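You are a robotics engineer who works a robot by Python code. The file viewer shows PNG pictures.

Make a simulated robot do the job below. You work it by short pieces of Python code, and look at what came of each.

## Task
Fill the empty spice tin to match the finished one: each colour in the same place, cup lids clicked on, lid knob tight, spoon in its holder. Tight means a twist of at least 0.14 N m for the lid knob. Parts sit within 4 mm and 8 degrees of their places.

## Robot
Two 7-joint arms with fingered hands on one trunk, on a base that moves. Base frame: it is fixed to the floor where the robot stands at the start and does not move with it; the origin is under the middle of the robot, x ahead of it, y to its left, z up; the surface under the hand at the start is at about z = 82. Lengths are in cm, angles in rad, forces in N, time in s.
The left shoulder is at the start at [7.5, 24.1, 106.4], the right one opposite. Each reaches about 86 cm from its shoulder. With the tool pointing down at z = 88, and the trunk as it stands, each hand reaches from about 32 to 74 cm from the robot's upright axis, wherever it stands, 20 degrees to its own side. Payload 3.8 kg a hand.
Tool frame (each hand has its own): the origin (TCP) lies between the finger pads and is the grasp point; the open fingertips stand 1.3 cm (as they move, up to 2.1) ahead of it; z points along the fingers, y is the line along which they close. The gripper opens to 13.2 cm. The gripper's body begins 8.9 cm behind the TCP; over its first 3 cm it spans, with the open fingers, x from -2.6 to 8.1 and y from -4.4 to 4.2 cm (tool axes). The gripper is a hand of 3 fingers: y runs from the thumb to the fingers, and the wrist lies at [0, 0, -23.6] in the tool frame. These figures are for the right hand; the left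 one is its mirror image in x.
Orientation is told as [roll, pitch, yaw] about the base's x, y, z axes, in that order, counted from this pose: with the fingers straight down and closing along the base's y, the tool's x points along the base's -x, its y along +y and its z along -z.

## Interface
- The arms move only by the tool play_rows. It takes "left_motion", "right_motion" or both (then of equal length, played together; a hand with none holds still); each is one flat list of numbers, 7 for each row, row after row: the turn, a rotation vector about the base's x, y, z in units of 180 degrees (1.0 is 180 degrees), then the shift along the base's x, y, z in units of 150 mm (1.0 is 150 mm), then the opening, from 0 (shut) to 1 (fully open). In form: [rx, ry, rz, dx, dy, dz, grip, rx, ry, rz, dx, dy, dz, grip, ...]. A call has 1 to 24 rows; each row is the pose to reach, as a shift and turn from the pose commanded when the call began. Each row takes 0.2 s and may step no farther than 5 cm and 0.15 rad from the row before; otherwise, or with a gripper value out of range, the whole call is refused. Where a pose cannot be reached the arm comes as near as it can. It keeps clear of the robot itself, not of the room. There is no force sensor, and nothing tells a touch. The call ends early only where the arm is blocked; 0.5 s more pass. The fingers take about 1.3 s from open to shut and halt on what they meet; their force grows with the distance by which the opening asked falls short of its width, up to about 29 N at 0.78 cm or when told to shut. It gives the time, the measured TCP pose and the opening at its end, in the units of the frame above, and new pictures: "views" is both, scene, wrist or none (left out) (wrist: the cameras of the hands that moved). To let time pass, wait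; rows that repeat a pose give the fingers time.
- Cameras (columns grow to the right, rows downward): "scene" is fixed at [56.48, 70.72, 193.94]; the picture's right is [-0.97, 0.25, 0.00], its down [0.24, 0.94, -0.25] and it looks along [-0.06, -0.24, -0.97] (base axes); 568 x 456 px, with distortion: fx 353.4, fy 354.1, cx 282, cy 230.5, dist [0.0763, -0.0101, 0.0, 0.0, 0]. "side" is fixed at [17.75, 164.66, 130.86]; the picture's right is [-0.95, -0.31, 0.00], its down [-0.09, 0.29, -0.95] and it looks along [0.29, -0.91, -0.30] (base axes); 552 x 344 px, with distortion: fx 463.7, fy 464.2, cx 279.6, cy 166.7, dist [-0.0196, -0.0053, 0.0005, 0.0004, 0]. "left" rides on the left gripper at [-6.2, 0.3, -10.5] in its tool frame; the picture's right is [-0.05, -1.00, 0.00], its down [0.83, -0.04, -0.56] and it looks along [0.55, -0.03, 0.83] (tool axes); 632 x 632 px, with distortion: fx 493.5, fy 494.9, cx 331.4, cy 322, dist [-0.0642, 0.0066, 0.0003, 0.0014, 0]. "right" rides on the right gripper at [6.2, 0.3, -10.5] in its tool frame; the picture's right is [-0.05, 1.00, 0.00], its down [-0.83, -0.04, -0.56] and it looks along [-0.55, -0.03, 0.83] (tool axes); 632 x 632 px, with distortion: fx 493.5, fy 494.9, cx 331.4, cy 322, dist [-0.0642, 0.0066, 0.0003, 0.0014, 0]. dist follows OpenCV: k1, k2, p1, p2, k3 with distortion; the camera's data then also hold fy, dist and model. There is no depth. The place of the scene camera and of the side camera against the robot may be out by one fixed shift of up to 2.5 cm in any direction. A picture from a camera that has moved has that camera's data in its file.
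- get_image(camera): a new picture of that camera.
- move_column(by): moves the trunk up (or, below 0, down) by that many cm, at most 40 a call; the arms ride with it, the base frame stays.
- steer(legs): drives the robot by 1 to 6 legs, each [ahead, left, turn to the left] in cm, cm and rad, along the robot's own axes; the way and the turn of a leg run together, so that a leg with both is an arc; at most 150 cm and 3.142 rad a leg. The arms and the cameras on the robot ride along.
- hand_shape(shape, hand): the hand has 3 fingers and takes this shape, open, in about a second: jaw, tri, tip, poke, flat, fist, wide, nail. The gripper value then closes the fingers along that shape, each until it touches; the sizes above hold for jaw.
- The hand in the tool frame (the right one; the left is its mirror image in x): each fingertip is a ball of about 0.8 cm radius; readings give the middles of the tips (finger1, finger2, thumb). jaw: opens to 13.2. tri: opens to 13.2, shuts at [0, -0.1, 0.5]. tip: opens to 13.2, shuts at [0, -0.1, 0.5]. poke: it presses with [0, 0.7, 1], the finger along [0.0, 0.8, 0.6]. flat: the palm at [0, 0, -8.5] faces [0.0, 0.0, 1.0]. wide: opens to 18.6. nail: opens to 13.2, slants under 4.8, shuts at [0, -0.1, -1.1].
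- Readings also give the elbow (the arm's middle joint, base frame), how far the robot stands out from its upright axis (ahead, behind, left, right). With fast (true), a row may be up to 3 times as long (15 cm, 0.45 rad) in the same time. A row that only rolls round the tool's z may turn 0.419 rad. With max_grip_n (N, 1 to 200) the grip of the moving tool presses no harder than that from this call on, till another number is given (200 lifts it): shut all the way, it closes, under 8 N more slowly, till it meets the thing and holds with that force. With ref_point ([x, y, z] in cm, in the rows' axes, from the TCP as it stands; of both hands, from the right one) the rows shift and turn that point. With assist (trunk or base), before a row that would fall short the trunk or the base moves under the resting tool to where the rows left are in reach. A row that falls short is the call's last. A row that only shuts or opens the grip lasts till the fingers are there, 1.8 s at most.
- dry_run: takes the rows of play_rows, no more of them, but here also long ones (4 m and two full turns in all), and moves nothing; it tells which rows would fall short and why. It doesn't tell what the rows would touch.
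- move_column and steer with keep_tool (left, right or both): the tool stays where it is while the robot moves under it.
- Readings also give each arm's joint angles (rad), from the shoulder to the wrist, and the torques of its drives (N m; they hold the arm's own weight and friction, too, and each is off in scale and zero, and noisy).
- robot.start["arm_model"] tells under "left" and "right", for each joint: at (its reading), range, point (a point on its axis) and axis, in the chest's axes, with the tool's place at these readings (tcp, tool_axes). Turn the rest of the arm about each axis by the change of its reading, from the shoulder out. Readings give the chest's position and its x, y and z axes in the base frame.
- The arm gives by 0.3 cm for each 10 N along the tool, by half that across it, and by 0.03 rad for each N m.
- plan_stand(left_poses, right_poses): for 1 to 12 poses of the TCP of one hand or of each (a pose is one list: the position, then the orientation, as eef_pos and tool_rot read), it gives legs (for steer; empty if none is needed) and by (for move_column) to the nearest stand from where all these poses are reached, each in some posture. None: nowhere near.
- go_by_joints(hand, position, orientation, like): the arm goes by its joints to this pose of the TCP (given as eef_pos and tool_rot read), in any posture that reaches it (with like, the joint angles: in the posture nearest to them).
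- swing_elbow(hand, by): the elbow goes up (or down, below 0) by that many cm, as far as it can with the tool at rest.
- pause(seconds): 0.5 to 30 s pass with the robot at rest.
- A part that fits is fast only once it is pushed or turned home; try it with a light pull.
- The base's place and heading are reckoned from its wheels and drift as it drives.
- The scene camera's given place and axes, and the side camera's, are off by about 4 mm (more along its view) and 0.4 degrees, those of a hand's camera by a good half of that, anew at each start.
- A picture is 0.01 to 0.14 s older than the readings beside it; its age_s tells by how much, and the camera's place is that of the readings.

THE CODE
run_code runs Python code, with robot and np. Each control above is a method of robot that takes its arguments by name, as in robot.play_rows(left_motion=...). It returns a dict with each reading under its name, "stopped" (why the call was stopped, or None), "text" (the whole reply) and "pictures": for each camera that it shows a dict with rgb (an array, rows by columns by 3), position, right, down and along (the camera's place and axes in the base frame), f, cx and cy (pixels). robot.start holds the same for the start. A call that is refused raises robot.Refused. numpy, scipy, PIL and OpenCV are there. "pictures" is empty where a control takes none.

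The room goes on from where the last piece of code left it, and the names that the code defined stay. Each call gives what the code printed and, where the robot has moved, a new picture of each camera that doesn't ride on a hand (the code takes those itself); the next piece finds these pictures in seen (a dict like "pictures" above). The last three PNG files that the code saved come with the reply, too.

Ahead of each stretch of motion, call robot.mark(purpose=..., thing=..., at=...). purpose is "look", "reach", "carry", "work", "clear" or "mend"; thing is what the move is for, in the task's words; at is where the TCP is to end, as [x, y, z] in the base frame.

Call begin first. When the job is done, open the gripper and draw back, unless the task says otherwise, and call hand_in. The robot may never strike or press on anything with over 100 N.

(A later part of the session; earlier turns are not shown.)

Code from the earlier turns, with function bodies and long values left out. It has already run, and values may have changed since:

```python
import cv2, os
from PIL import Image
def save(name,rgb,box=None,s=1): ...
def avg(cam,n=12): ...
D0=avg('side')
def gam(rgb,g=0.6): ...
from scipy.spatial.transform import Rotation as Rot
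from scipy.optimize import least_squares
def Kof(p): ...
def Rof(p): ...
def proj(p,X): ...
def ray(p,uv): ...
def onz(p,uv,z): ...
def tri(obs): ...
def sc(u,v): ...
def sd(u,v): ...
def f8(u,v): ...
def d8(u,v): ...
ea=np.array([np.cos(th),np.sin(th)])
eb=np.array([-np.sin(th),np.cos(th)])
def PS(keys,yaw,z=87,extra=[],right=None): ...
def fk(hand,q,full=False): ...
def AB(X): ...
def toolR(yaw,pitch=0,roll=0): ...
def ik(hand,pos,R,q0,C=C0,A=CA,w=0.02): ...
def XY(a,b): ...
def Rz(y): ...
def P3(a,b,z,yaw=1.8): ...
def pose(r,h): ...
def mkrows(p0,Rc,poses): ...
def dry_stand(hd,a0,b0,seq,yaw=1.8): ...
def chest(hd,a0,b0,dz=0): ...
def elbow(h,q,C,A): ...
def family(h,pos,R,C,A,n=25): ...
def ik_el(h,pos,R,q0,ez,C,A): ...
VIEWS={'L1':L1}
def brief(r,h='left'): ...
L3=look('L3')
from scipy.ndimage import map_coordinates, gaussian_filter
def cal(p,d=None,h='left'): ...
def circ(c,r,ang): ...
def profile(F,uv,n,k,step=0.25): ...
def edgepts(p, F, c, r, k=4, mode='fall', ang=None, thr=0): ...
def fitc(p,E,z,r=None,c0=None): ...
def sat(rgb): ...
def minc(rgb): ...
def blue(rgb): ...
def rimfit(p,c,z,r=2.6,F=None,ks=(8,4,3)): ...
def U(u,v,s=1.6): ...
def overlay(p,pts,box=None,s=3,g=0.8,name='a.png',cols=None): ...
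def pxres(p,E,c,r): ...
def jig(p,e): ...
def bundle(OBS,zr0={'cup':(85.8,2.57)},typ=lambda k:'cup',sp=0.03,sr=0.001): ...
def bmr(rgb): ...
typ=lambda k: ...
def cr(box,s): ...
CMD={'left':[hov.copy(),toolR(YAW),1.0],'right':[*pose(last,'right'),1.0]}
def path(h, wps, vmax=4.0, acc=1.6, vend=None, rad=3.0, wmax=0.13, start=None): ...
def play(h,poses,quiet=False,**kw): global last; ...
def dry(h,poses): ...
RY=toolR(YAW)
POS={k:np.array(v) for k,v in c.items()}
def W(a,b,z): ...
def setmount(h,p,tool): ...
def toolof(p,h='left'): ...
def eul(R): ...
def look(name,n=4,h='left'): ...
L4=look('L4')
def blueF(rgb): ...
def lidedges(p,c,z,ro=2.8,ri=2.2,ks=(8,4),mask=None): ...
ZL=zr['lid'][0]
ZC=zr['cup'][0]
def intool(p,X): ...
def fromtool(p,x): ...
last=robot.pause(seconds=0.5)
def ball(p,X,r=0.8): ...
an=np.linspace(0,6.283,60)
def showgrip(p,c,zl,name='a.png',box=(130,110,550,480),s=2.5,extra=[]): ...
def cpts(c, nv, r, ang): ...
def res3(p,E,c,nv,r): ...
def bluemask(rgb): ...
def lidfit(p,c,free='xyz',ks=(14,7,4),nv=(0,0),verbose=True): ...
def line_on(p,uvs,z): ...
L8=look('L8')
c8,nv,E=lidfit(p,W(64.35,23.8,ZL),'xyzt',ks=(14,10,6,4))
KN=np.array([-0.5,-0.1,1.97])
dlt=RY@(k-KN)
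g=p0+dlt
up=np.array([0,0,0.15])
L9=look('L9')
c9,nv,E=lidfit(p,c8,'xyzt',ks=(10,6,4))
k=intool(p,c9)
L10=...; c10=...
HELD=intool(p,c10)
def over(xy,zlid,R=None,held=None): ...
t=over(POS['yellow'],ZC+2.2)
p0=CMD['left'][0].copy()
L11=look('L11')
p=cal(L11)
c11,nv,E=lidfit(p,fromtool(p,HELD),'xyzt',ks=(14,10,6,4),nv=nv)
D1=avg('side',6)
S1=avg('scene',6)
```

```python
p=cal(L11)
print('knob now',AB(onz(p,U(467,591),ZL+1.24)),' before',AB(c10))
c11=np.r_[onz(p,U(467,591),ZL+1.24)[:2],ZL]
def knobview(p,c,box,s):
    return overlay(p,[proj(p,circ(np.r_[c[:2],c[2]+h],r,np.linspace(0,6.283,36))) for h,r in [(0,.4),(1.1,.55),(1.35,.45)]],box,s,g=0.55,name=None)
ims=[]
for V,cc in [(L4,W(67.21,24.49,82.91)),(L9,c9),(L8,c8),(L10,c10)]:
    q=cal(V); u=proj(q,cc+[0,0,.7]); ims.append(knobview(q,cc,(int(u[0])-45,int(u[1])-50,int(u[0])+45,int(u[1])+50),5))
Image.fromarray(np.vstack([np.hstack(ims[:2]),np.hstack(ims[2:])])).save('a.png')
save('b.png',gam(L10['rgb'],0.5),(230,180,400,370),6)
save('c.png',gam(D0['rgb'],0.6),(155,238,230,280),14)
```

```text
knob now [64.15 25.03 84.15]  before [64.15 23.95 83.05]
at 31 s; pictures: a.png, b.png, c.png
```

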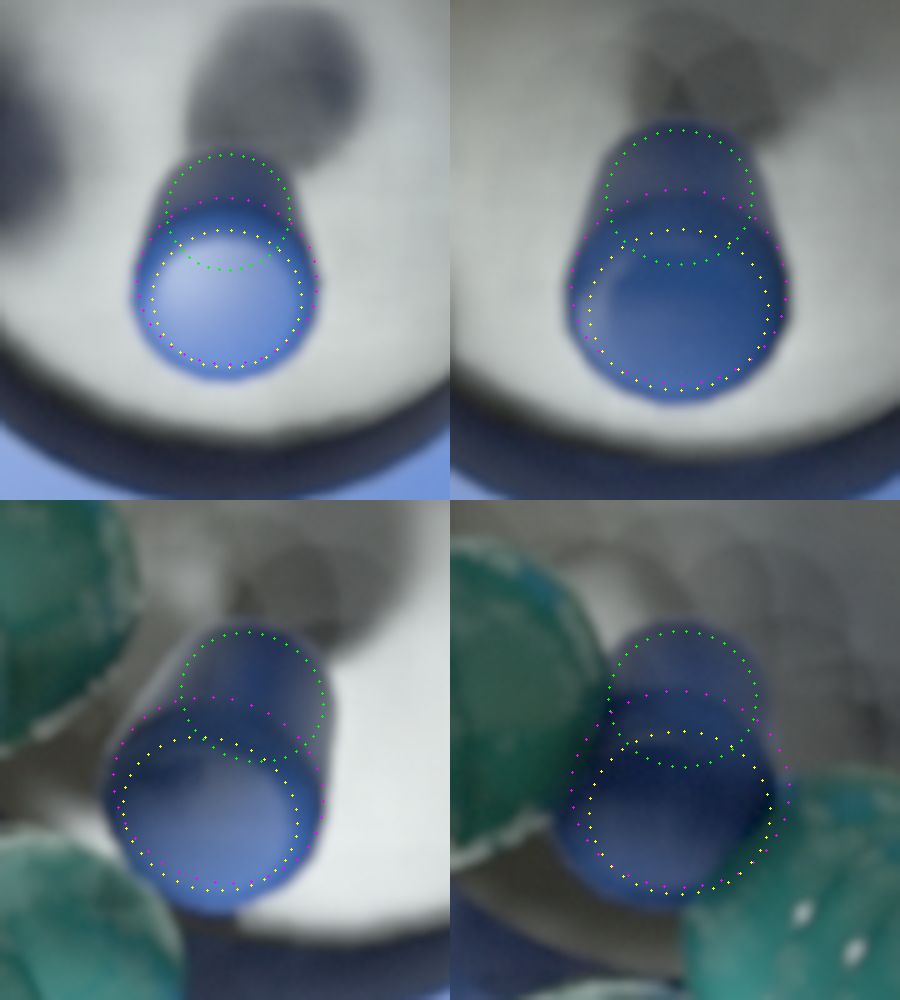

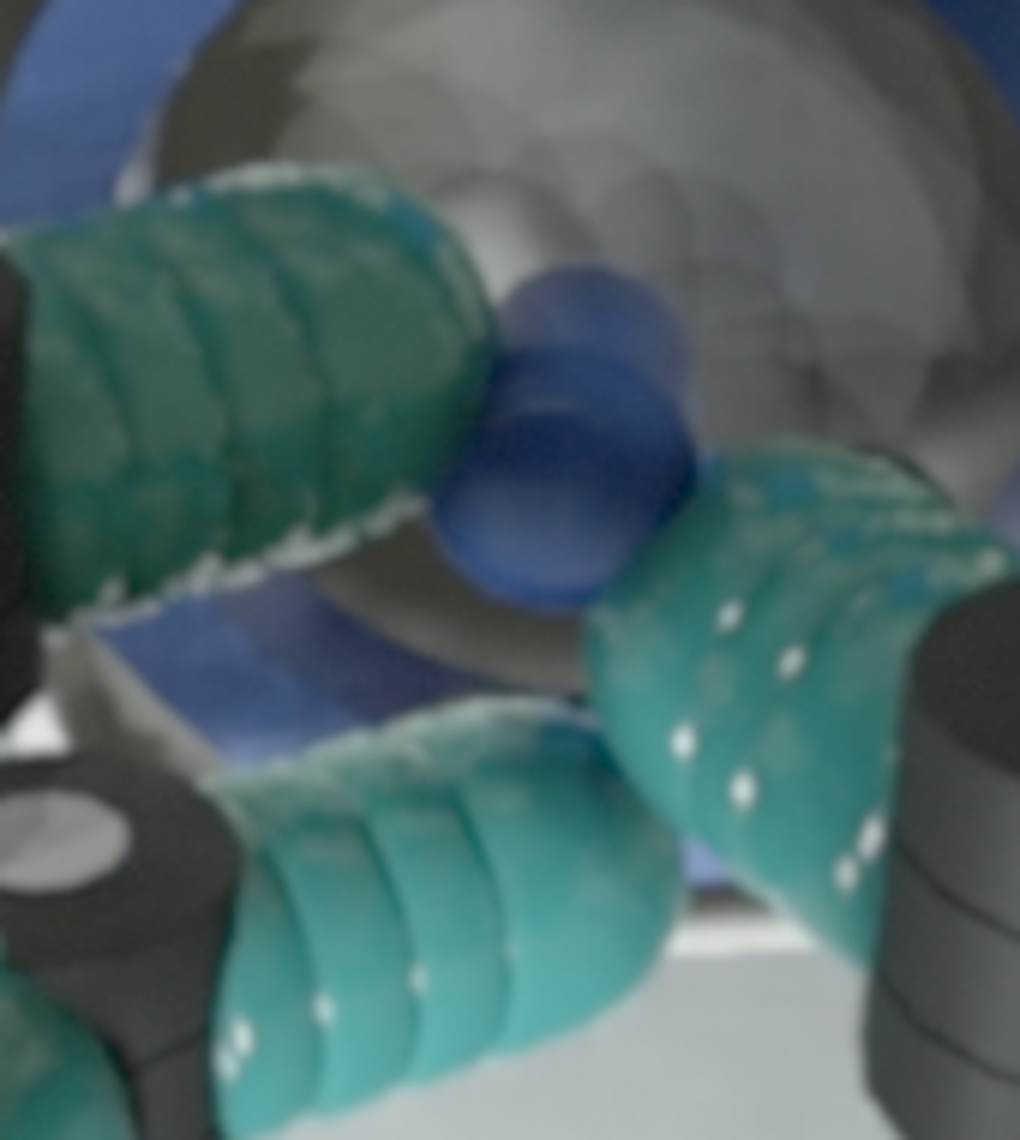

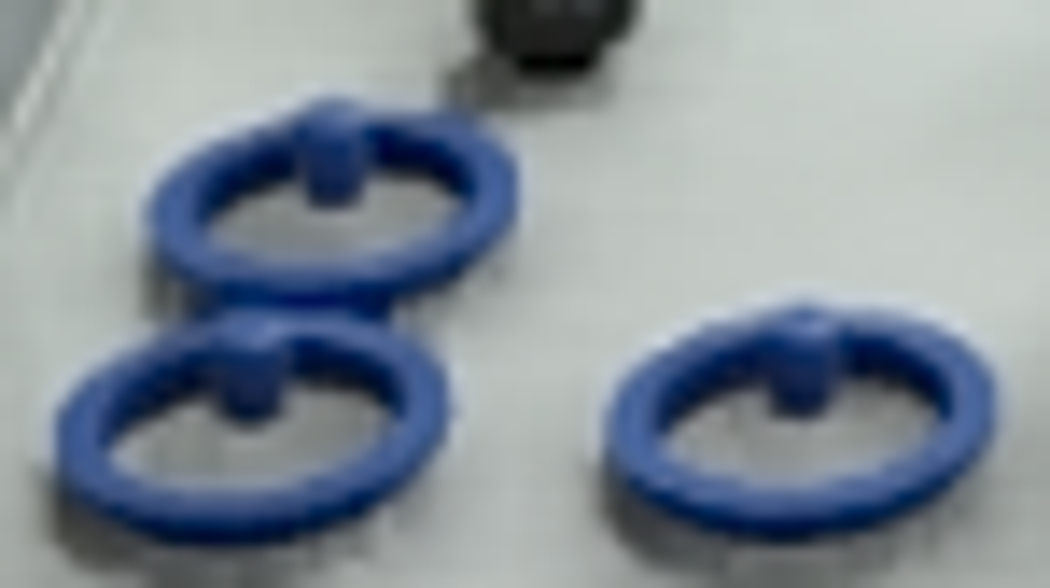

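```python
KN=np.array([-0.35,-0.08,1.87])
def lidhover(c,R,wps=[],dz=0.9,g=0.2,name='H',vmax=3.5,rad=3.0):
    t=np.r_[c[:2],ZL+dz]-R@KN
    play('left',path('left',wps+[(t+[0,0,2.0],R,g),(t,R,g)],vmax=vmax,acc=1.3,rad=rad),quiet=True)
    V=look(name); p=cal(V); cc,nv,E=lidfit(p,np.r_[c[:2],ZL],'xyz',ks=(20,10,6,4)); return p,cc,E
robot.mark(purpose='mend',thing='cup lid for the yellow cup',at=list(np.r_[c11[:2],ZL]-RY@KN))
p0=CMD['left'][0].copy()
p,cc,E=lidhover(c11,RY,[(np.r_[XY(64.5,25.5),p0[2]],RY,0.2)],name='L12')
brief(last); _=showgrip(p,cc,cc[2],extra=[E],box=(130,60,550,480))
```

```text
L12 tool [63.91 24.7  85.58] [0.0038, -0.0013, 1.8] err [-0.12  0.01 -0.1 ] 0
lid [63.99 25.33 82.97] tilt [0.0, 0.0] in tool [-0.63 -0.03  2.62] inliers 204 230 med 0.0095
t 32.9 AB [64.12 24.66 85.64] rot [0.004, -0.001, 1.799] w 2.61 q [ 1.51  1.33 -0.88  2.03 -1.56  1.66  1.38] elb [ 58.3   54.05 106.66] tq [11.16  5.27  5.81  0.97  0.09  0.05  0.  ] tips [[-1.22, 2.09, 0.48], [1.18, 2.05, 0.46], [0.05, -2.22, 0.43]]
at 33 s; pictures: scene, side, a.png
```

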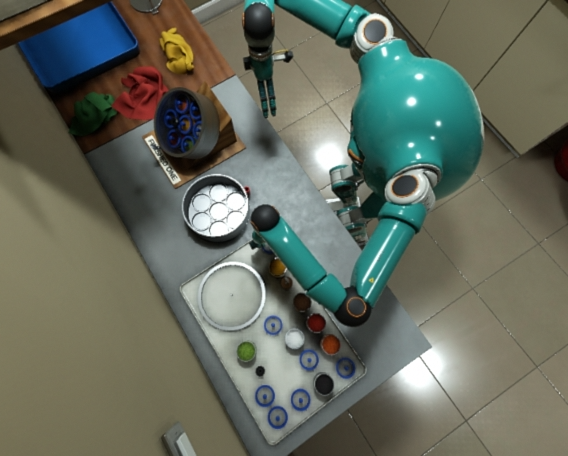

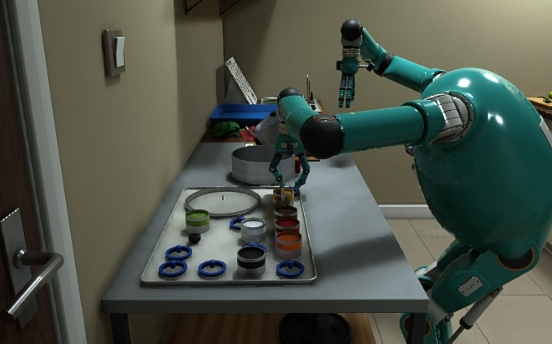

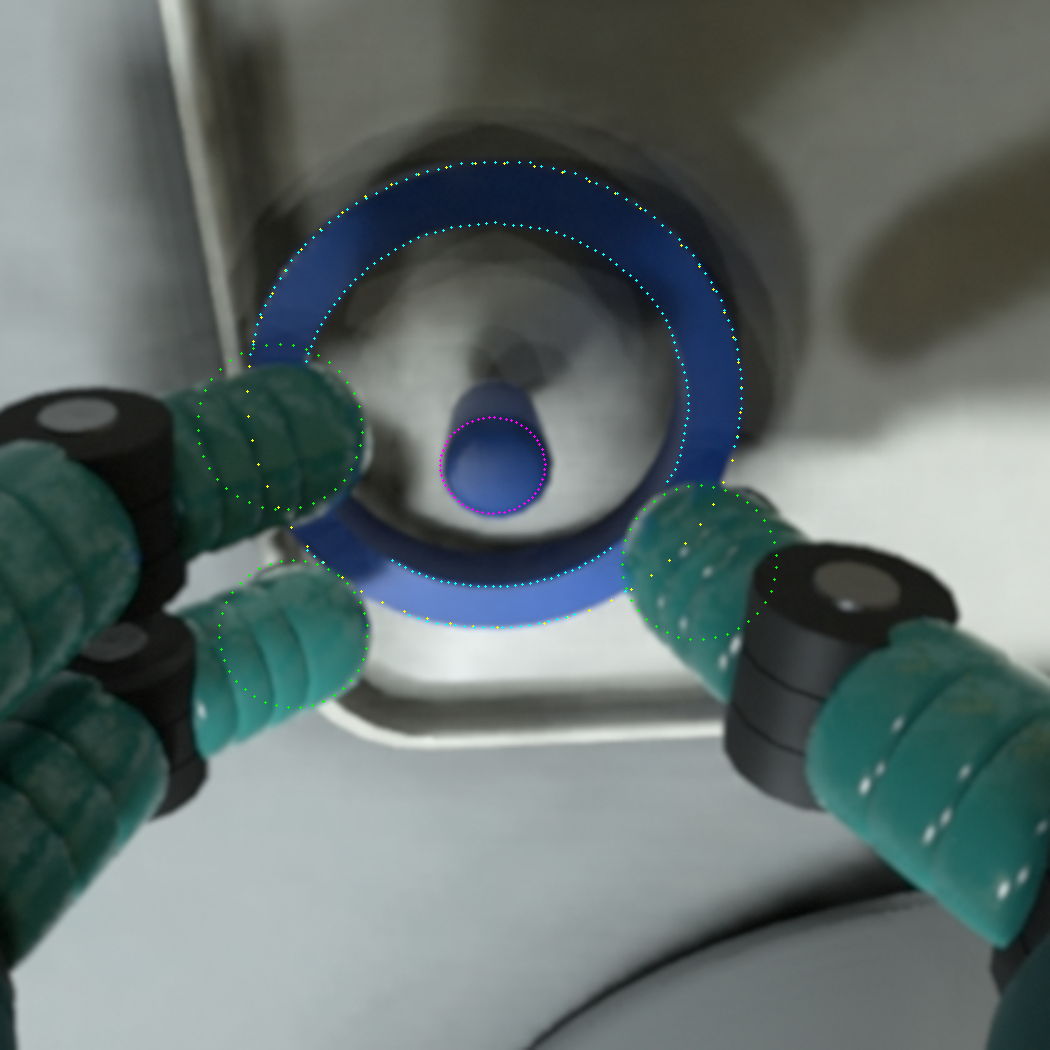

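```python
cc,nv,E=lidfit(p,cc,'xyzt',ks=(6,6,4))
def pinch(p,cc,R,force=7,name='G'):
    k=intool(p,cc); dlt=R@(k-KN); p0=CMD['left'][0].copy(); g=p0+dlt; print('corr',AB(dlt))
    play('left',[(p0+dlt*[.8,.8,.55],R,0.17),(g,R,0.14),(g,R,0.11),(g,R,0.0)],max_grip_n=force)
    V=look(name); q=cal(V); c,nv,E=lidfit(q,cc,'xyzt',ks=(14,10,6,4)); return q,c,nv,E
p,c13,nv,E=pinch(p,cc,RY,name='L13')
_=showgrip(p,c13,c13[2],extra=[E],box=(180,110,480,400),s=3.4)
```

```text
lid [64.   25.34 83.01] tilt [0.041, -0.01] in tool [-0.64 -0.03  2.57] inliers 229 230 med 0.0042
corr [-0.02  0.29 -0.7 ]
t 35.1 AB [64.09 25.05 84.97] rot [0.004, -0.001, 1.799] w 0.29 q [ 1.49  1.34 -0.89  2.04 -1.57  1.65  1.37] elb [ 58.02  54.31 106.42] tq [10.92  5.21  5.76  1.39  0.08  0.06  0.02] tips [[-1.22, 0.96, 0.68], [1.17, 0.58, 0.36], [0.04, -1.1, 0.38]]  
   err [ 0.08  0.06 -0.  ]
L13 tool [63.96 25.03 84.9 ] [0.0024, 0.0005, 1.8002] err [-0.06  0.04 -0.07] 0
lid [63.92 25.3  82.98] tilt [0.047, 0.014] in tool [-0.27  0.06  1.92] inliers 157 159 med 0.0053
at 35 s; pictures: scene, side, a.png
```

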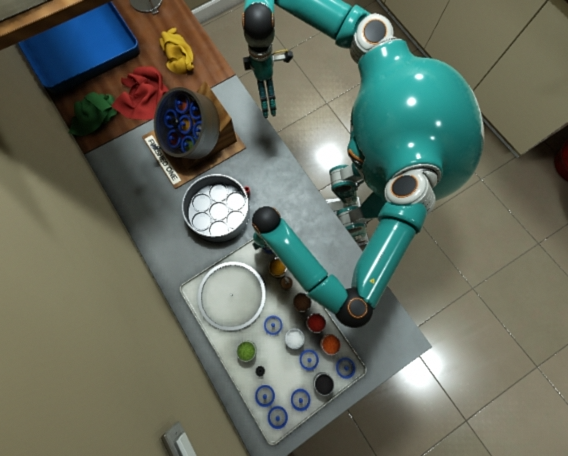

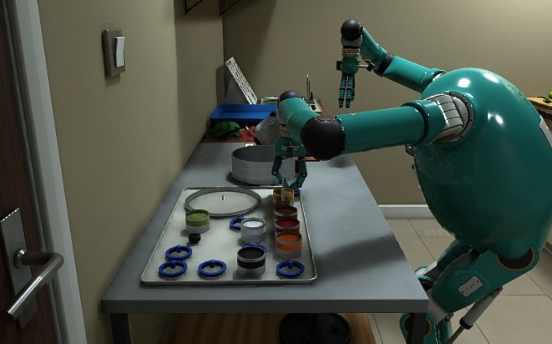

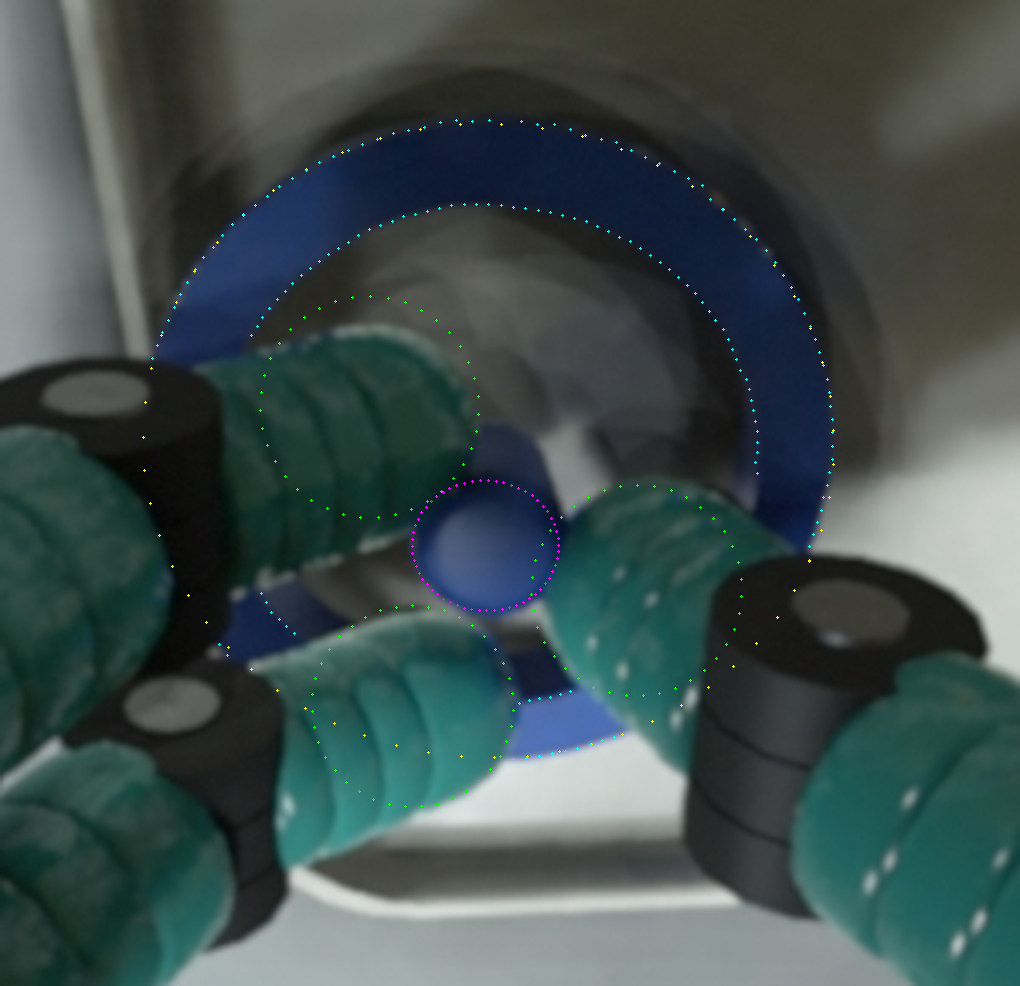

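```python
HELD=intool(p,c13); NV=nv
robot.mark(purpose='carry',thing='cup lid for the yellow cup',at=list(over(POS['yellow'],ZC+0.2)))
p0=CMD['left'][0].copy(); e3=np.r_[ea,0]; b3=np.r_[eb,0]; Z=np.array([0,0,1.])
play('left',[(p0+.5*Z+.1*e3,RY,0),(p0+1.2*Z+.3*e3,RY,0)])
def heldlook(name,free='xyzt'):
    global HELD,NV
    V=look(name); p=cal(V); c,NV,E=lidfit(p,fromtool(p,HELD),free,ks=(14,10,6,4),nv=NV); HELD=intool(p,c); return p,c,E
p,c14,E=heldlook('L14')
_=showgrip(p,c14,c14[2],extra=[E],box=(180,110,480,400),s=3.4)
```

```text
t 35.9 AB [64.22 24.93 86.09] rot [0.004, 0.001, 1.799] w 0.25 q [ 1.51  1.34 -0.87  2.03 -1.55  1.67  1.37] elb [ 58.32  54.14 106.7 ] tq [11.59  4.98  5.93  1.04  0.1   0.12  0.04] tips [[-1.23, 1.06, 0.63], [1.16, 0.35, 0.33], [-0.02, -1.05, 0.27]]  
   err [-0.09 -0.06 -0.08]
L14 tool [64.17 25.03 86.22] [0.0041, 0.0014, 1.8002] err [-0.14  0.04  0.04] 0
lid [64.11 25.21 84.26] tilt [-0.001, 0.072] in tool [-0.18  0.07  1.96] inliers 140 156 med 0.0074
at 36 s; pictures: scene, side, a.png
```

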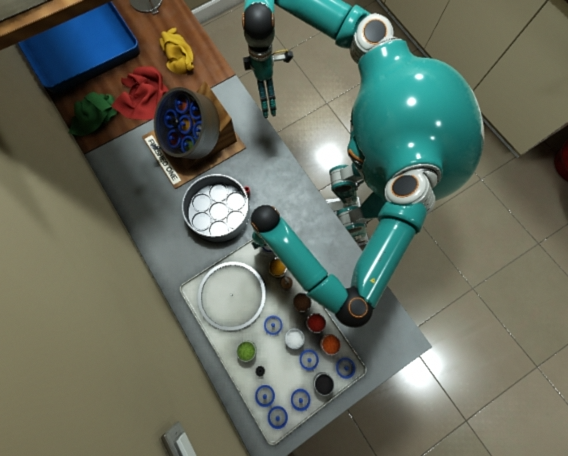

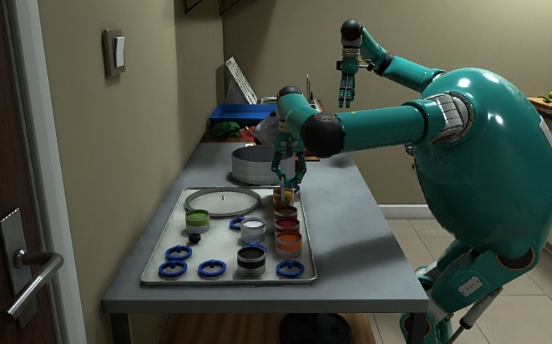

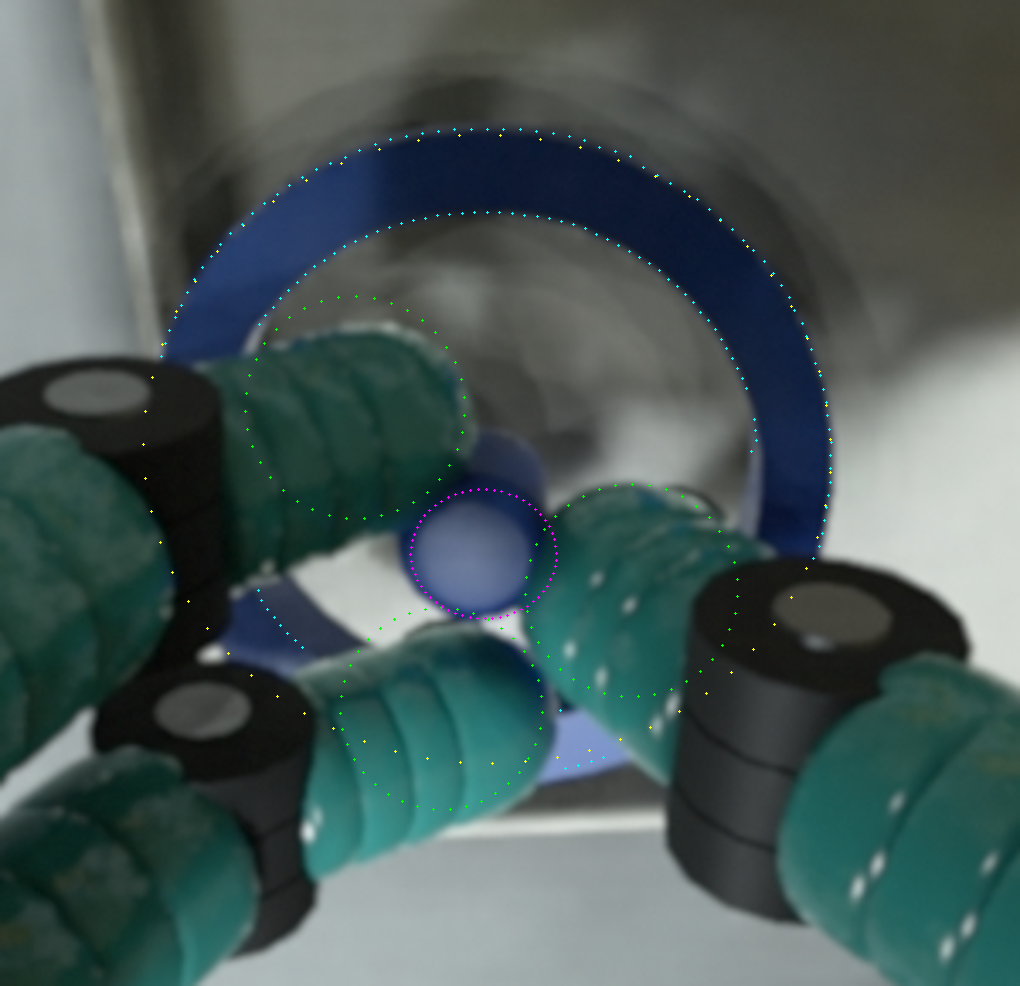

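```python
def curvepts(p,F,X3,Xo,k,mode,thr):
    uv=proj(p,X3); t=np.roll(uv,-1,0)-np.roll(uv,1,0); n=np.c_[t[:,1],-t[:,0]]; n/=np.linalg.norm(n,axis=1)[:,None]
    n*=np.sign(((proj(p,Xo)-uv)*n).sum(1))[:,None]
    H,Wd=F.shape; ok=(uv[:,0]>k+2)&(uv[:,0]<Wd-k-3)&(uv[:,1]>k+2)&(uv[:,1]<H-k-3)
    s,V=profile(F,uv,n,k)
    from scipy.ndimage import gaussian_filter1d as g1
    G=g1(V,3,1,order=1); G={'fall':-G,'rise':G,'abs':abs(G)}[mode]
    i=G.argmax(1); m=G.max(1); ok&=(i>0)&(i<len(s)-1)&(m>thr); i=np.clip(i,1,len(s)-2); j=np.arange(len(i))
    a,b,cc=G[j,i-1],G[j,i],G[j,i+1]; o=s[i]+0.25*0.5*(a-cc)/np.minimum(a-2*b+cc,-1e-9)
    return uv+n*o[:,None],n,ok
def samp(im,Q):
    if im.ndim==2: return map_coordinates(im,[Q[:,1],Q[:,0]],order=1,mode='nearest')
    return np.stack([samp(im[...,j],Q) for j in range(3)],1)
def tealmask(rgb):
    r,g,b=[gaussian_filter(rgb[...,j],1) for j in range(3)]; return ((g-r)/(g+r+8)>0.15)&(g>b*0.93)
def lidfit1(p,c,nv,free,ks,pre):
    F,BM,TM=pre; ang=np.linspace(0,2*np.pi,180,endpoint=False); c=np.array(c,float); nv=np.array(nv,float)
    for it,k in enumerate(ks):
        Es=[];ws=[]
        for r,mode,sg in [(2.805,'fall',-1),(2.195,'rise',1)]:
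            E,n,ok=curvepts(p,F,cpts(c,nv,r,ang)[0],cpts(c,nv,r+.05,ang)[0],k,mode,0.35)
            ok&=(samp(BM,E+sg*5*n)>0.13)&(samp(TM,E-sg*4*n)<0.3)&(samp(TM,E+sg*4*n)<0.3)
            Es.append(E[ok]); 
            from scipy.ndimage import uniform_filter1d as uf
            ws.append(1/np.sqrt(uf(ok.astype(float),40,mode='wrap')[ok]+0.05))
        if min(len(Es[0]),len(Es[1]))<3: return c,nv,np.zeros((0,2)),0,9
        fr=free if it>0 else 'xy'; w=np.concatenate(ws); x0=np.r_[c,nv]
        def un(x): return np.r_[x[:2],x[2] if 'z' in fr else x0[2]], (np.clip(x[3:5],-.6,.6) if 't' in fr else x0[3:5])
        def f(x):
            cc,nn=un(x); return np.r_[w*np.r_[res3(p,Es[0],cc,nn,2.805),res3(p,Es[1],cc,nn,2.195)],2e-3*(x-x0)]
        s=least_squares(f,x0,loss='cauchy',f_scale=[0.12,0.08,0.04,0.02,0.02][min(it,4)] if it<len(ks)-1 else 0.02,x_scale=[1,1,1,.3,.3]); c,nv=un(s.x)
    rs=s.fun[:-5]/w; inl=abs(rs)<0.025
    return c,nv,np.vstack(Es)[inl],(w**2*np.exp(-(rs/0.02)**2)).sum(),np.median(abs(rs))
def lidfit(p,c,free='xyz',ks=(14,9,6,4),nv=(0,0),verbose=True):
    pre=(bmr(p['rgb']),gaussian_filter(bluemask(p['rgb']),1),tealmask(p['rgb']).astype(float))
    starts=[np.array(nv,float)]+([np.array(nv)+d for d in [(.08,0),(-.08,0),(0,.08),(0,-.08)]] if 't' in free else [])
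    rs=[lidfit1(p,c,s,free,ks,pre) for s in starts]; c,nv,E,sc_,med=max(rs,key=lambda r:r[3])
    if verbose: print('lid',AB(c),'tilt',(np.array([nv@ea,nv@eb])).round(3).tolist(),'in tool',intool(p,c),'inl',len(E),'score',round(sc_),'med',round(med,4))
    return c,nv,E
def showgrip(p,c,zl,name='a.png',box=(130,110,550,480),s=2.5,extra=[],nv=(0,0)):
    X,n,_,_=cpts(c,nv,2.8,an)
    return overlay(p,[proj(p,cpts(np.asarray(c)+1.27*n,nv,.56,an)[0]),proj(p,X)]+extra,box,s,g=0.7,name=name)
for V,c_ in [(L10,c10),(VIEWS['L13'],c13),(VIEWS['L14'],c14)]: c_,NV,E=lidfit(cal(V),c_,'xyzt')
HELD=intool(cal(V),c_)
t=over(POS['yellow'],ZC+2.0); p0=CMD['left'][0].copy()
play('left',path('left',[(np.r_[p0[:2]+0.4*ea,t[2]+0.6],RY,0),(t,RY,0)],vmax=3,acc=1.2,rad=3.0))
p,c15,E=heldlook('L15')
_=showgrip(p,c15,c15[2],extra=[E,proj(p,circ(np.r_[POS['yellow'],ZC],2.573,an))],box=(160,70,500,400),s=3,nv=NV)
```

```text
lid [64.15 23.95 83.05] tilt [-0.064, 0.031] in tool [-0.61 -0.03  1.84] inl 198 score 210 med 0.0063
lid [63.92 25.3  82.99] tilt [0.05, 0.013] in tool [-0.27  0.06  1.92] inl 189 score 242 med 0.0051
lid [64.11 25.2  84.26] tilt [-0.036, 0.122] in tool [-0.17  0.07  1.96] inl 162 score 191 med 0.0106
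t 37.5 AB [66.11 32.86 90.04] rot [0.004, 0.001, 1.799] w 0.25 q [ 1.44  1.59 -0.77  2.02 -1.42  1.65  1.15] elb [ 54.25  60.31 110.63] tq [ 9.61  6.06  5.74 -0.09  0.04  0.11  0.06] tips [[-1.23, 1.06, 0.63], [1.16, 0.35, 0.33], [-0.02, -1.05, 0.27]]  
   err [-0.07  0.02  0.05]
L15 tool [66.08 32.95 90.07] [0.0053, 0.0008, 1.7981] err [-0.1   0.12  0.08] 0
lid [66.04 33.1  88.01] tilt [-0.01, 0.137] in tool [-0.14  0.04  2.07] inl 117 score 145 med 0.0185
at 38 s; pictures: scene, side, a.png
```

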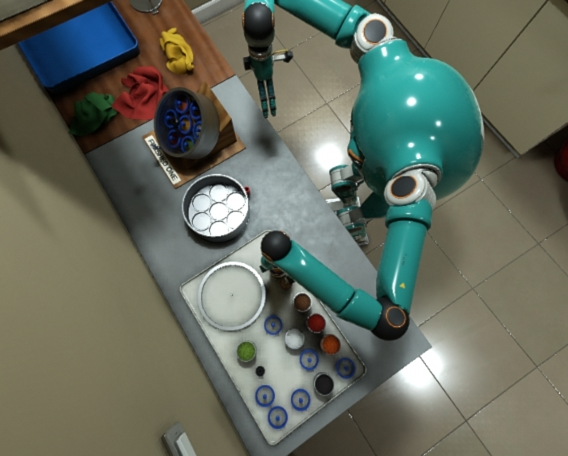

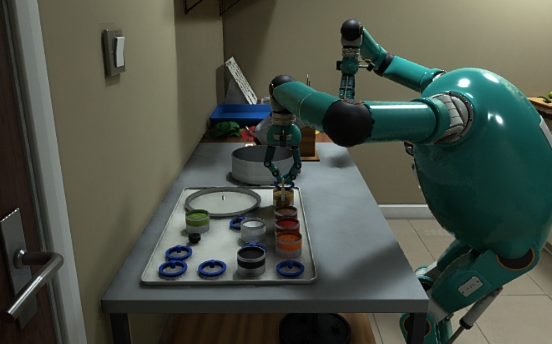

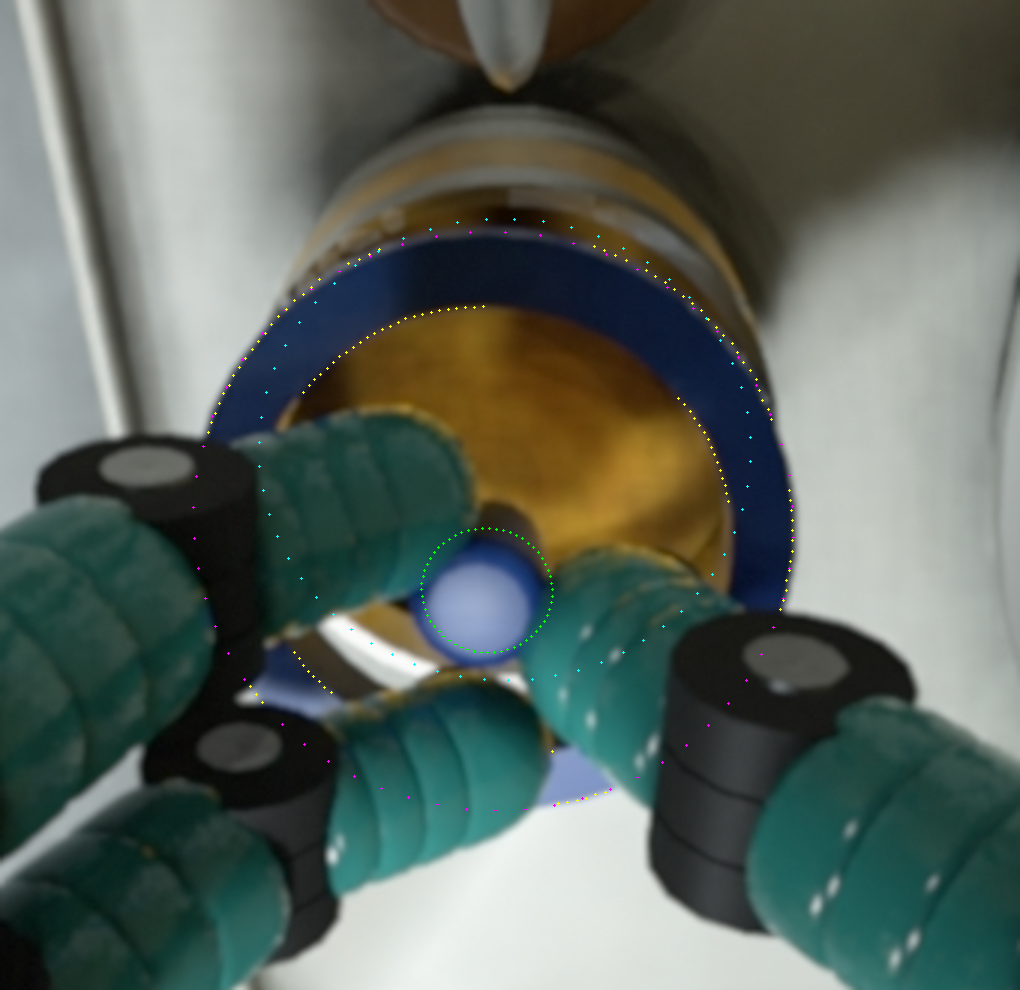

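```python
from scipy.ndimage import gaussian_filter1d as g1, uniform_filter1d as uf
def curveRGB(p,X3,Xo,k,thr=1.0,img=None):
    img=p['rgb'] if img is None else img
    uv=proj(p,X3); t=np.gradient(uv,axis=0); n=np.c_[t[:,1],-t[:,0]]; n/=np.linalg.norm(n,axis=1)[:,None]+1e-9
    n*=np.sign(((proj(p,Xo)-uv)*n).sum(1))[:,None]
    H,Wd=img.shape[:2]; ok=(uv[:,0]>k+2)&(uv[:,0]<Wd-k-3)&(uv[:,1]>k+2)&(uv[:,1]<H-k-3)
    G=0
    for j in range(3):
        s,V=profile(img[...,j],uv,n,k+3); G=G+g1(V,3,1,order=1)**2
    G=np.sqrt(G)[:,12:-12]*4; s=s[12:-12]
    i=G.argmax(1); m=G.max(1); ok&=(i>0)&(i<len(s)-1)&(m>thr); i=np.clip(i,1,len(s)-2); j=np.arange(len(i))
    a,b,cc=G[j,i-1],G[j,i],G[j,i+1]; o=s[i]+0.25*0.5*(a-cc)/np.minimum(a-2*b+cc,-1e-9)
    return uv+n*o[:,None],n,ok
LIDC=[(2.805,0.0,-1),(2.195,0.0,1),(0.56,1.27,-1)]
def lidfit1(p,c,nv,free,ks,pre):
    BM,TM=pre; c=np.array(c,float); nv=np.array(nv,float)
    tocam=p['position']-c; a0=np.arctan2(tocam[1],tocam[0])
    for it,k in enumerate(ks):
        Es=[];ws=[]
        for ci,(r,h,sg) in enumerate(LIDC):
            ang=a0+(np.linspace(0,2*np.pi,180,endpoint=False) if ci<2 else np.linspace(1.5,2*np.pi-1.5,30))
            n3=cpts(c,nv,r,ang)[1]; cc=c+h*n3
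            E,n,ok=curveRGB(p,cpts(cc,nv,r,ang)[0],cpts(cc,nv,r+.05,ang)[0],k,2.0)
            ok&=(samp(BM,E+sg*4*n)>0.12)&(samp(TM,E+sg*4*n)<0.3)
            if ci<2: ok&=(samp(TM,E-sg*4*n)<0.3)
            if ci==0: ok&=np.cos(ang-a0)<0.5
            if ci==2: ok&=(samp(TM,E-sg*4*n)<0.3)|(it>=len(ks)-2)
            Es.append(E[ok]); ws.append((1/np.sqrt(uf(ok.astype(float),40,mode='wrap')[ok]+0.05)) if ci<2 else np.full(ok.sum(),1.3))
        if len(Es[0])+len(Es[1])<10: return c,nv,np.zeros((0,2)),0,9
        fr=free if it>0 else 'xy'; w=np.concatenate(ws); x0=np.r_[c,nv]
        def un(x): return np.r_[x[:2],x[2] if 'z' in fr else x0[2]], (np.clip(x[3:5],-.6,.6) if 't' in fr else x0[3:5])
        def f(x):
            cc,nn=un(x); n3=np.r_[nn,np.sqrt(1-nn@nn)]
            return np.r_[w*np.concatenate([res3(p,E,cc+h*n3,nn,r) if len(E) else np.zeros(0) for E,(r,h,_) in zip(Es,LIDC)]),2e-3*(x-x0)]
        s=least_squares(f,x0,loss='cauchy',f_scale=[0.12,0.08,0.04,0.025,0.025][min(it,4)] if it<len(ks)-1 else 0.025,x_scale=[1,1,1,.3,.3]); c,nv=un(s.x)
    rs=s.fun[:-5]/w; inl=abs(rs)<0.03
    return c,nv,np.vstack(Es)[inl],(w**2*np.exp(-(rs/0.025)**2)).sum(),np.median(abs(rs))
def lidfit(p,c,free='xyz',ks=(10,7,5,3),nv=(0,0),verbose=True):
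    pre=(gaussian_filter(bluemask(p['rgb']),1),tealmask(p['rgb']).astype(float))
    starts=[np.array(nv,float)]+([np.array(nv)+d for d in [(.08,0),(-.08,0),(0,.08),(0,-.08)]] if 't' in free else [])
    rs=[lidfit1(p,c,s,free,ks,pre) for s in starts]; c,nv,E,sc_,med=max(rs,key=lambda r:r[3])
    if verbose: print('lid',AB(c),'tilt',(np.array([nv@ea,nv@eb])).round(3).tolist(),'in tool',intool(p,c),'inl',len(E),'score',round(sc_),'med',round(med,4))
    return c,nv,E
for V,c_ in [(L4,W(67.21,24.49,82.91)),(L9,c9),(VIEWS['L13'],c13),(VIEWS['L14'],c14),(VIEWS['L15'],c15)]: c_,NV,E=lidfit(cal(V),c_,'xyzt')
c15=c_; p=cal(V); HELD=intool(p,c15)
_=showgrip(p,c15,c15[2],extra=[E,proj(p,circ(np.r_[POS['yellow'],ZC],2.573,an))],box=(160,70,500,400),s=3,nv=NV)
```

```text
lid [67.2  24.5  82.95] tilt [0.002, -0.009] in tool [ 0.02 -0.14  4.56] inl 280 score 296 med 0.0065
lid [64.14 24.06 83.13] tilt [0.0, -0.004] in tool [-0.57 -0.12  1.92] inl 217 score 258 med 0.0091
lid [63.91 25.32 83.03] tilt [0.04, 0.005] in tool [-0.29  0.07  1.87] inl 140 score 230 med 0.007
lid [64.12 25.25 84.4 ] tilt [-0.056, 0.08] in tool [-0.22  0.07  1.82] inl 130 score 213 med 0.0072
lid [66.03 33.12 88.1 ] tilt [-0.037, 0.11] in tool [-0.16  0.06  1.97] inl 117 score 210 med 0.0101
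at 38 s; pictures: a.png
```

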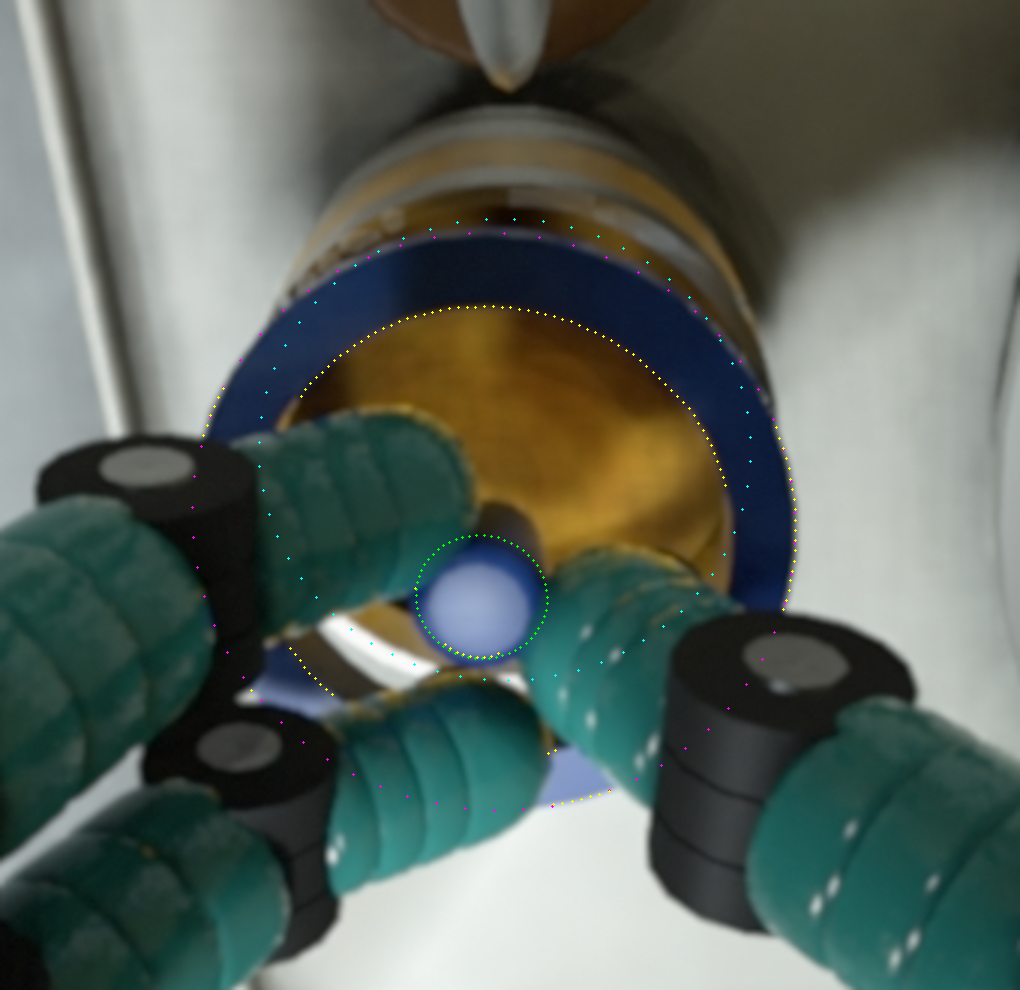

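```python
def cupfit(p,c,ks=(6,4,3),lid=None,free='xy',circles=[(2.573,0),(2.82,0)],verbose=True,zprior=None):
    c=np.array(c,float); TM=cv2.dilate(tealmask(p['rgb']).astype(np.uint8),np.ones((9,9))).astype(float); ang=np.linspace(0,2*np.pi,200,endpoint=False)
    tocam=p['position']-c; a0=np.arctan2(tocam[1],tocam[0])
    for it,k in enumerate(ks):
        Es=[]
        for r,h in circles:
            cc=c+[0,0,h]; E,n,ok=curveRGB(p,circ(cc,r,ang),circ(cc,r+.05,ang),k,3.0); ok&=samp(TM,E)<0.3
            if r>2.7: ok&=np.cos(ang-a0)<0.35
            if lid is not None:
                lc,ln=lid; d=res3(p,E,lc,ln,0); d2=res3(p,E,lc-[0,0,.67],ln,0); d3=res3(p,E,lc+[0,0,1.2],ln,0)
                ok&=((d>2.95)&(d2>2.65))|((d<2.08)&(d2<2.08)&(d>0.6)&(d3>0.75))
            Es.append(E[ok])
        x0=c.copy()
        def un(x): return np.r_[x[:2],x[2] if 'z' in free else x0[2]]
        def f(x): return np.r_[np.concatenate([res3(p,E,un(x)+[0,0,h],(0,0),r) if len(E) else np.zeros(0) for E,(r,h) in zip(Es,circles)]),0.01*(x-x0)]
        s=least_squares(f,x0,loss='cauchy',f_scale=0.05 if it<len(ks)-1 else 0.02); c=un(s.x)
    rs=s.fun[:-3]; inl=abs(rs)<0.035
    if verbose: print('cup',AB(c),'in tool',intool(p,c),'inl',inl.sum(),len(rs),'med',np.median(abs(rs)).round(4))
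    return c,np.vstack(Es)[inl]
cy=np.r_[POS['yellow'],ZC]
for V in [L3,L11]:
    for fr in ['xy','xyz']: c_,E=cupfit(cal(V),cy,free=fr)
_=overlay(cal(L11),[E,proj(cal(L11),circ(c_,2.82,an))],(220,70,450,290),4.4,name='b.png',g=.7)
for fr in ['xyz','xy']: cu,E=cupfit(p,cy,lid=(c15,NV),free=fr)
_=overlay(p,[E,proj(p,circ(cu,2.82,an))],(200,90,450,330),4,name='a.png',g=.6)
```

```text
cup [66.11 32.99 86.03] in tool [ 0.06  1.67 12.92] inl 256 256 med 0.0044
cup [66.11 32.98 86.02] in tool [ 0.07  1.67 12.93] inl 251 251 med 0.0043
cup [66.21 32.95 86.03] in tool [-0.7  -0.14  4.09] inl 174 200 med 0.0158
cup [66.1  33.2  86.61] in tool [-0.93 -0.01  3.51] inl 127 169 med 0.0181
cup [66.18 33.16 86.16] in tool [-0.22 -0.1   3.92] inl 48 51 med 0.0048
cup [66.13 33.14 86.03] in tool [-0.19 -0.06  4.04] inl 43 56 med 0.0178
at 38 s; pictures: b.png, a.png
```

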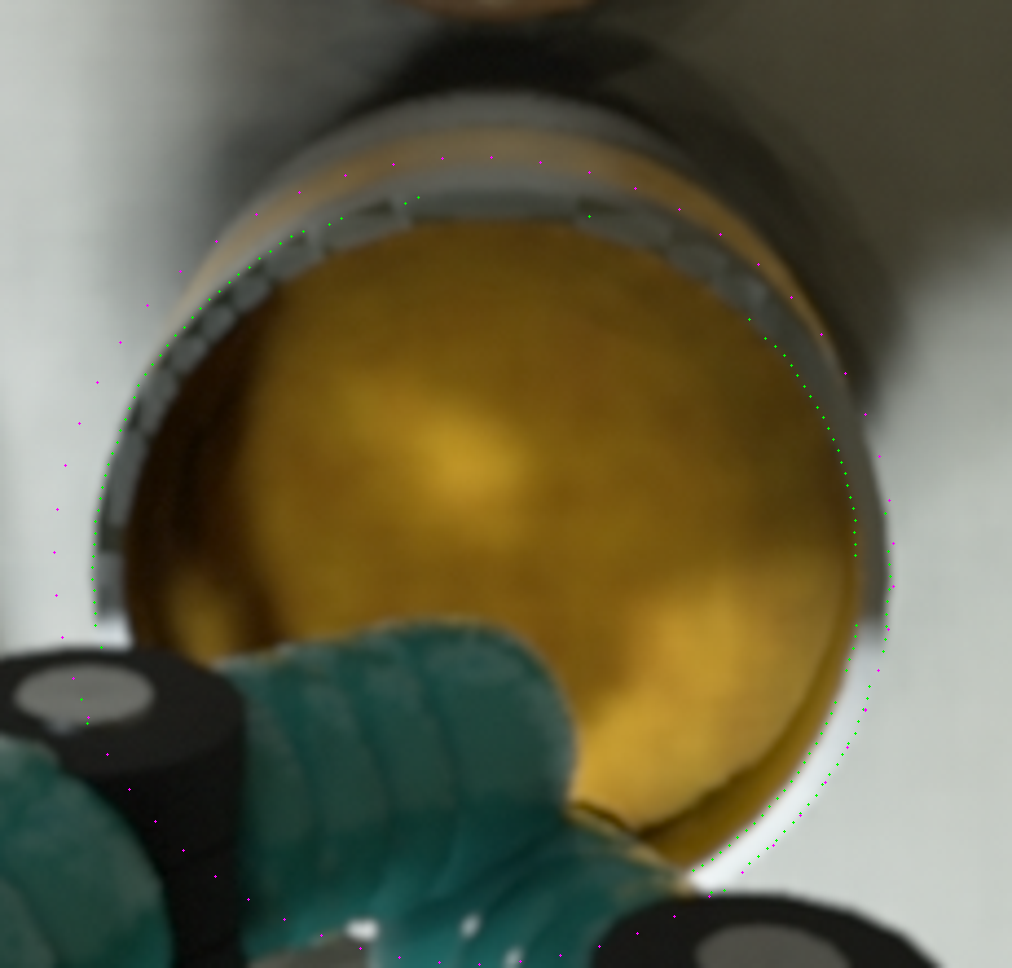

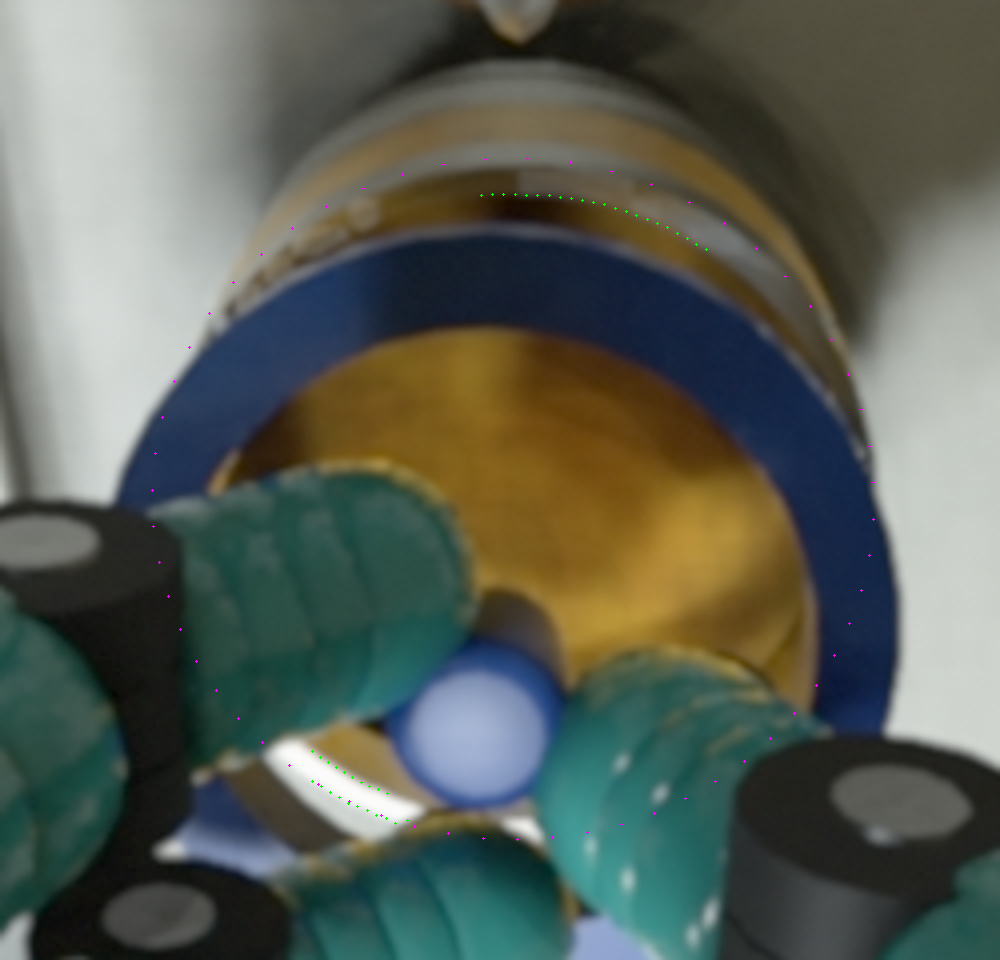

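```python
def gradim(p,img=None):
    img=p['rgb'] if img is None else img
    gx=np.stack([gaussian_filter(img[...,j],0.8,order=(0,1)) for j in range(3)],-1); gy=np.stack([gaussian_filter(img[...,j],0.8,order=(1,0)) for j in range(3)],-1)
    return (gx*gx).sum(-1),(gx*gy).sum(-1),(gy*gy).sum(-1)
def edgescore(p,G,X,Xn,okf=None,satv=5.):
    uv=proj(p,X); t=proj(p,Xn)-uv; n=np.stack([t[...,1],-t[...,0]],-1); n/=np.linalg.norm(n,axis=-1)[...,None]
    sh=uv.shape[:-1]; uv=uv.reshape(-1,2); n=n.reshape(-1,2)
    a,b,c=[samp(g,uv) for g in G]; gn=a*n[:,0]**2+2*b*n[:,0]*n[:,1]+c*n[:,1]**2; gt=a+c-gn
    v=np.sqrt(np.maximum(gn-2*gt,0)); v=np.log1p(v/satv)
    H,Wd=G[0].shape; v*=(uv[:,0]>2)&(uv[:,0]<Wd-3)&(uv[:,1]>2)&(uv[:,1]<H-3)
    return v.reshape(sh)
def cupfit(p,c,lid=None,rng_=0.35,zr=0.2,verbose=True,circles=((2.585,0),(2.80,0)),zs=0.1):
    c=np.array(c,float); G=gradim(p); TM=cv2.dilate(tealmask(p['rgb']).astype(np.uint8),np.ones((9,9))).astype(float); ang=np.linspace(0,2*np.pi,160,endpoint=False)
    O=np.vstack([circ([0,0,h],r,ang) for r,h in circles]); On=np.vstack([circ([0,0,h],r,ang+1e-2) for r,h in circles])
    E=proj(p,c+O); ok=samp(TM,E)<0.3
    if lid is not None:
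        lc,ln=lid; d=res3(p,E,lc,ln,0); d2=res3(p,E,lc-[0,0,.67],ln,0); d3=res3(p,E,lc+[0,0,1.2],ln,0)
        ok&=((d>3.0)&(d2>2.7))|((d<2.05)&(d2<2.05)&(d>0.65)&(d3>0.8))
    O=O[ok];On=On[ok]; c0=c.copy()
    for st,rr,rz,sz in [(0.05,rng_,zr,0.1),(0.015,0.06,0.1 if zr else 0,0.025)]:
        gx=np.arange(-rr,rr+1e-6,st); gz=np.arange(-rz,rz+1e-6,sz); D=np.stack(np.meshgrid(gx,gx,gz,indexing='ij'),-1).reshape(-1,3)+c
        s=edgescore(p,G,D[:,None]+O,D[:,None]+On).sum(1)-1.5*((D[:,2]-c0[2])/zs)**2; c=D[s.argmax()]
    if verbose: print('cup',AB(c),'in tool',intool(p,c),'n',len(O),'score',round(s.max()/len(O),2))
    return c,proj(p,c+O)
for V in [L3,L11]: c_,E=cupfit(cal(V),cy)
_=overlay(cal(L11),[E],(220,70,450,290),4,name='b.png',g=.7)
cu,E=cupfit(p,cy,lid=(c15,NV))
_=overlay(p,[E],(200,90,450,330),4,name='a.png',g=.6)
def level(nv):
    n=np.r_[nv,np.sqrt(1-np.dot(nv,nv))]; ax=np.cross(n,Z); s=np.linalg.norm(ax); return Rot.from_rotvec(ax/max(s,1e-9)*np.arcsin(s)).as_matrix()
```

```text
cup [66.11 33.   86.08] in tool [ 0.05  1.67 12.87] n 320 score 2.61
cup [66.21 32.95 86.03] in tool [-0.69 -0.14  4.09] n 248 score 1.29
cup [66.18 33.12 86.08] in tool [-0.18 -0.1   3.99] n 55 score 1.61
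at 38 s; pictures: b.png, a.png
```

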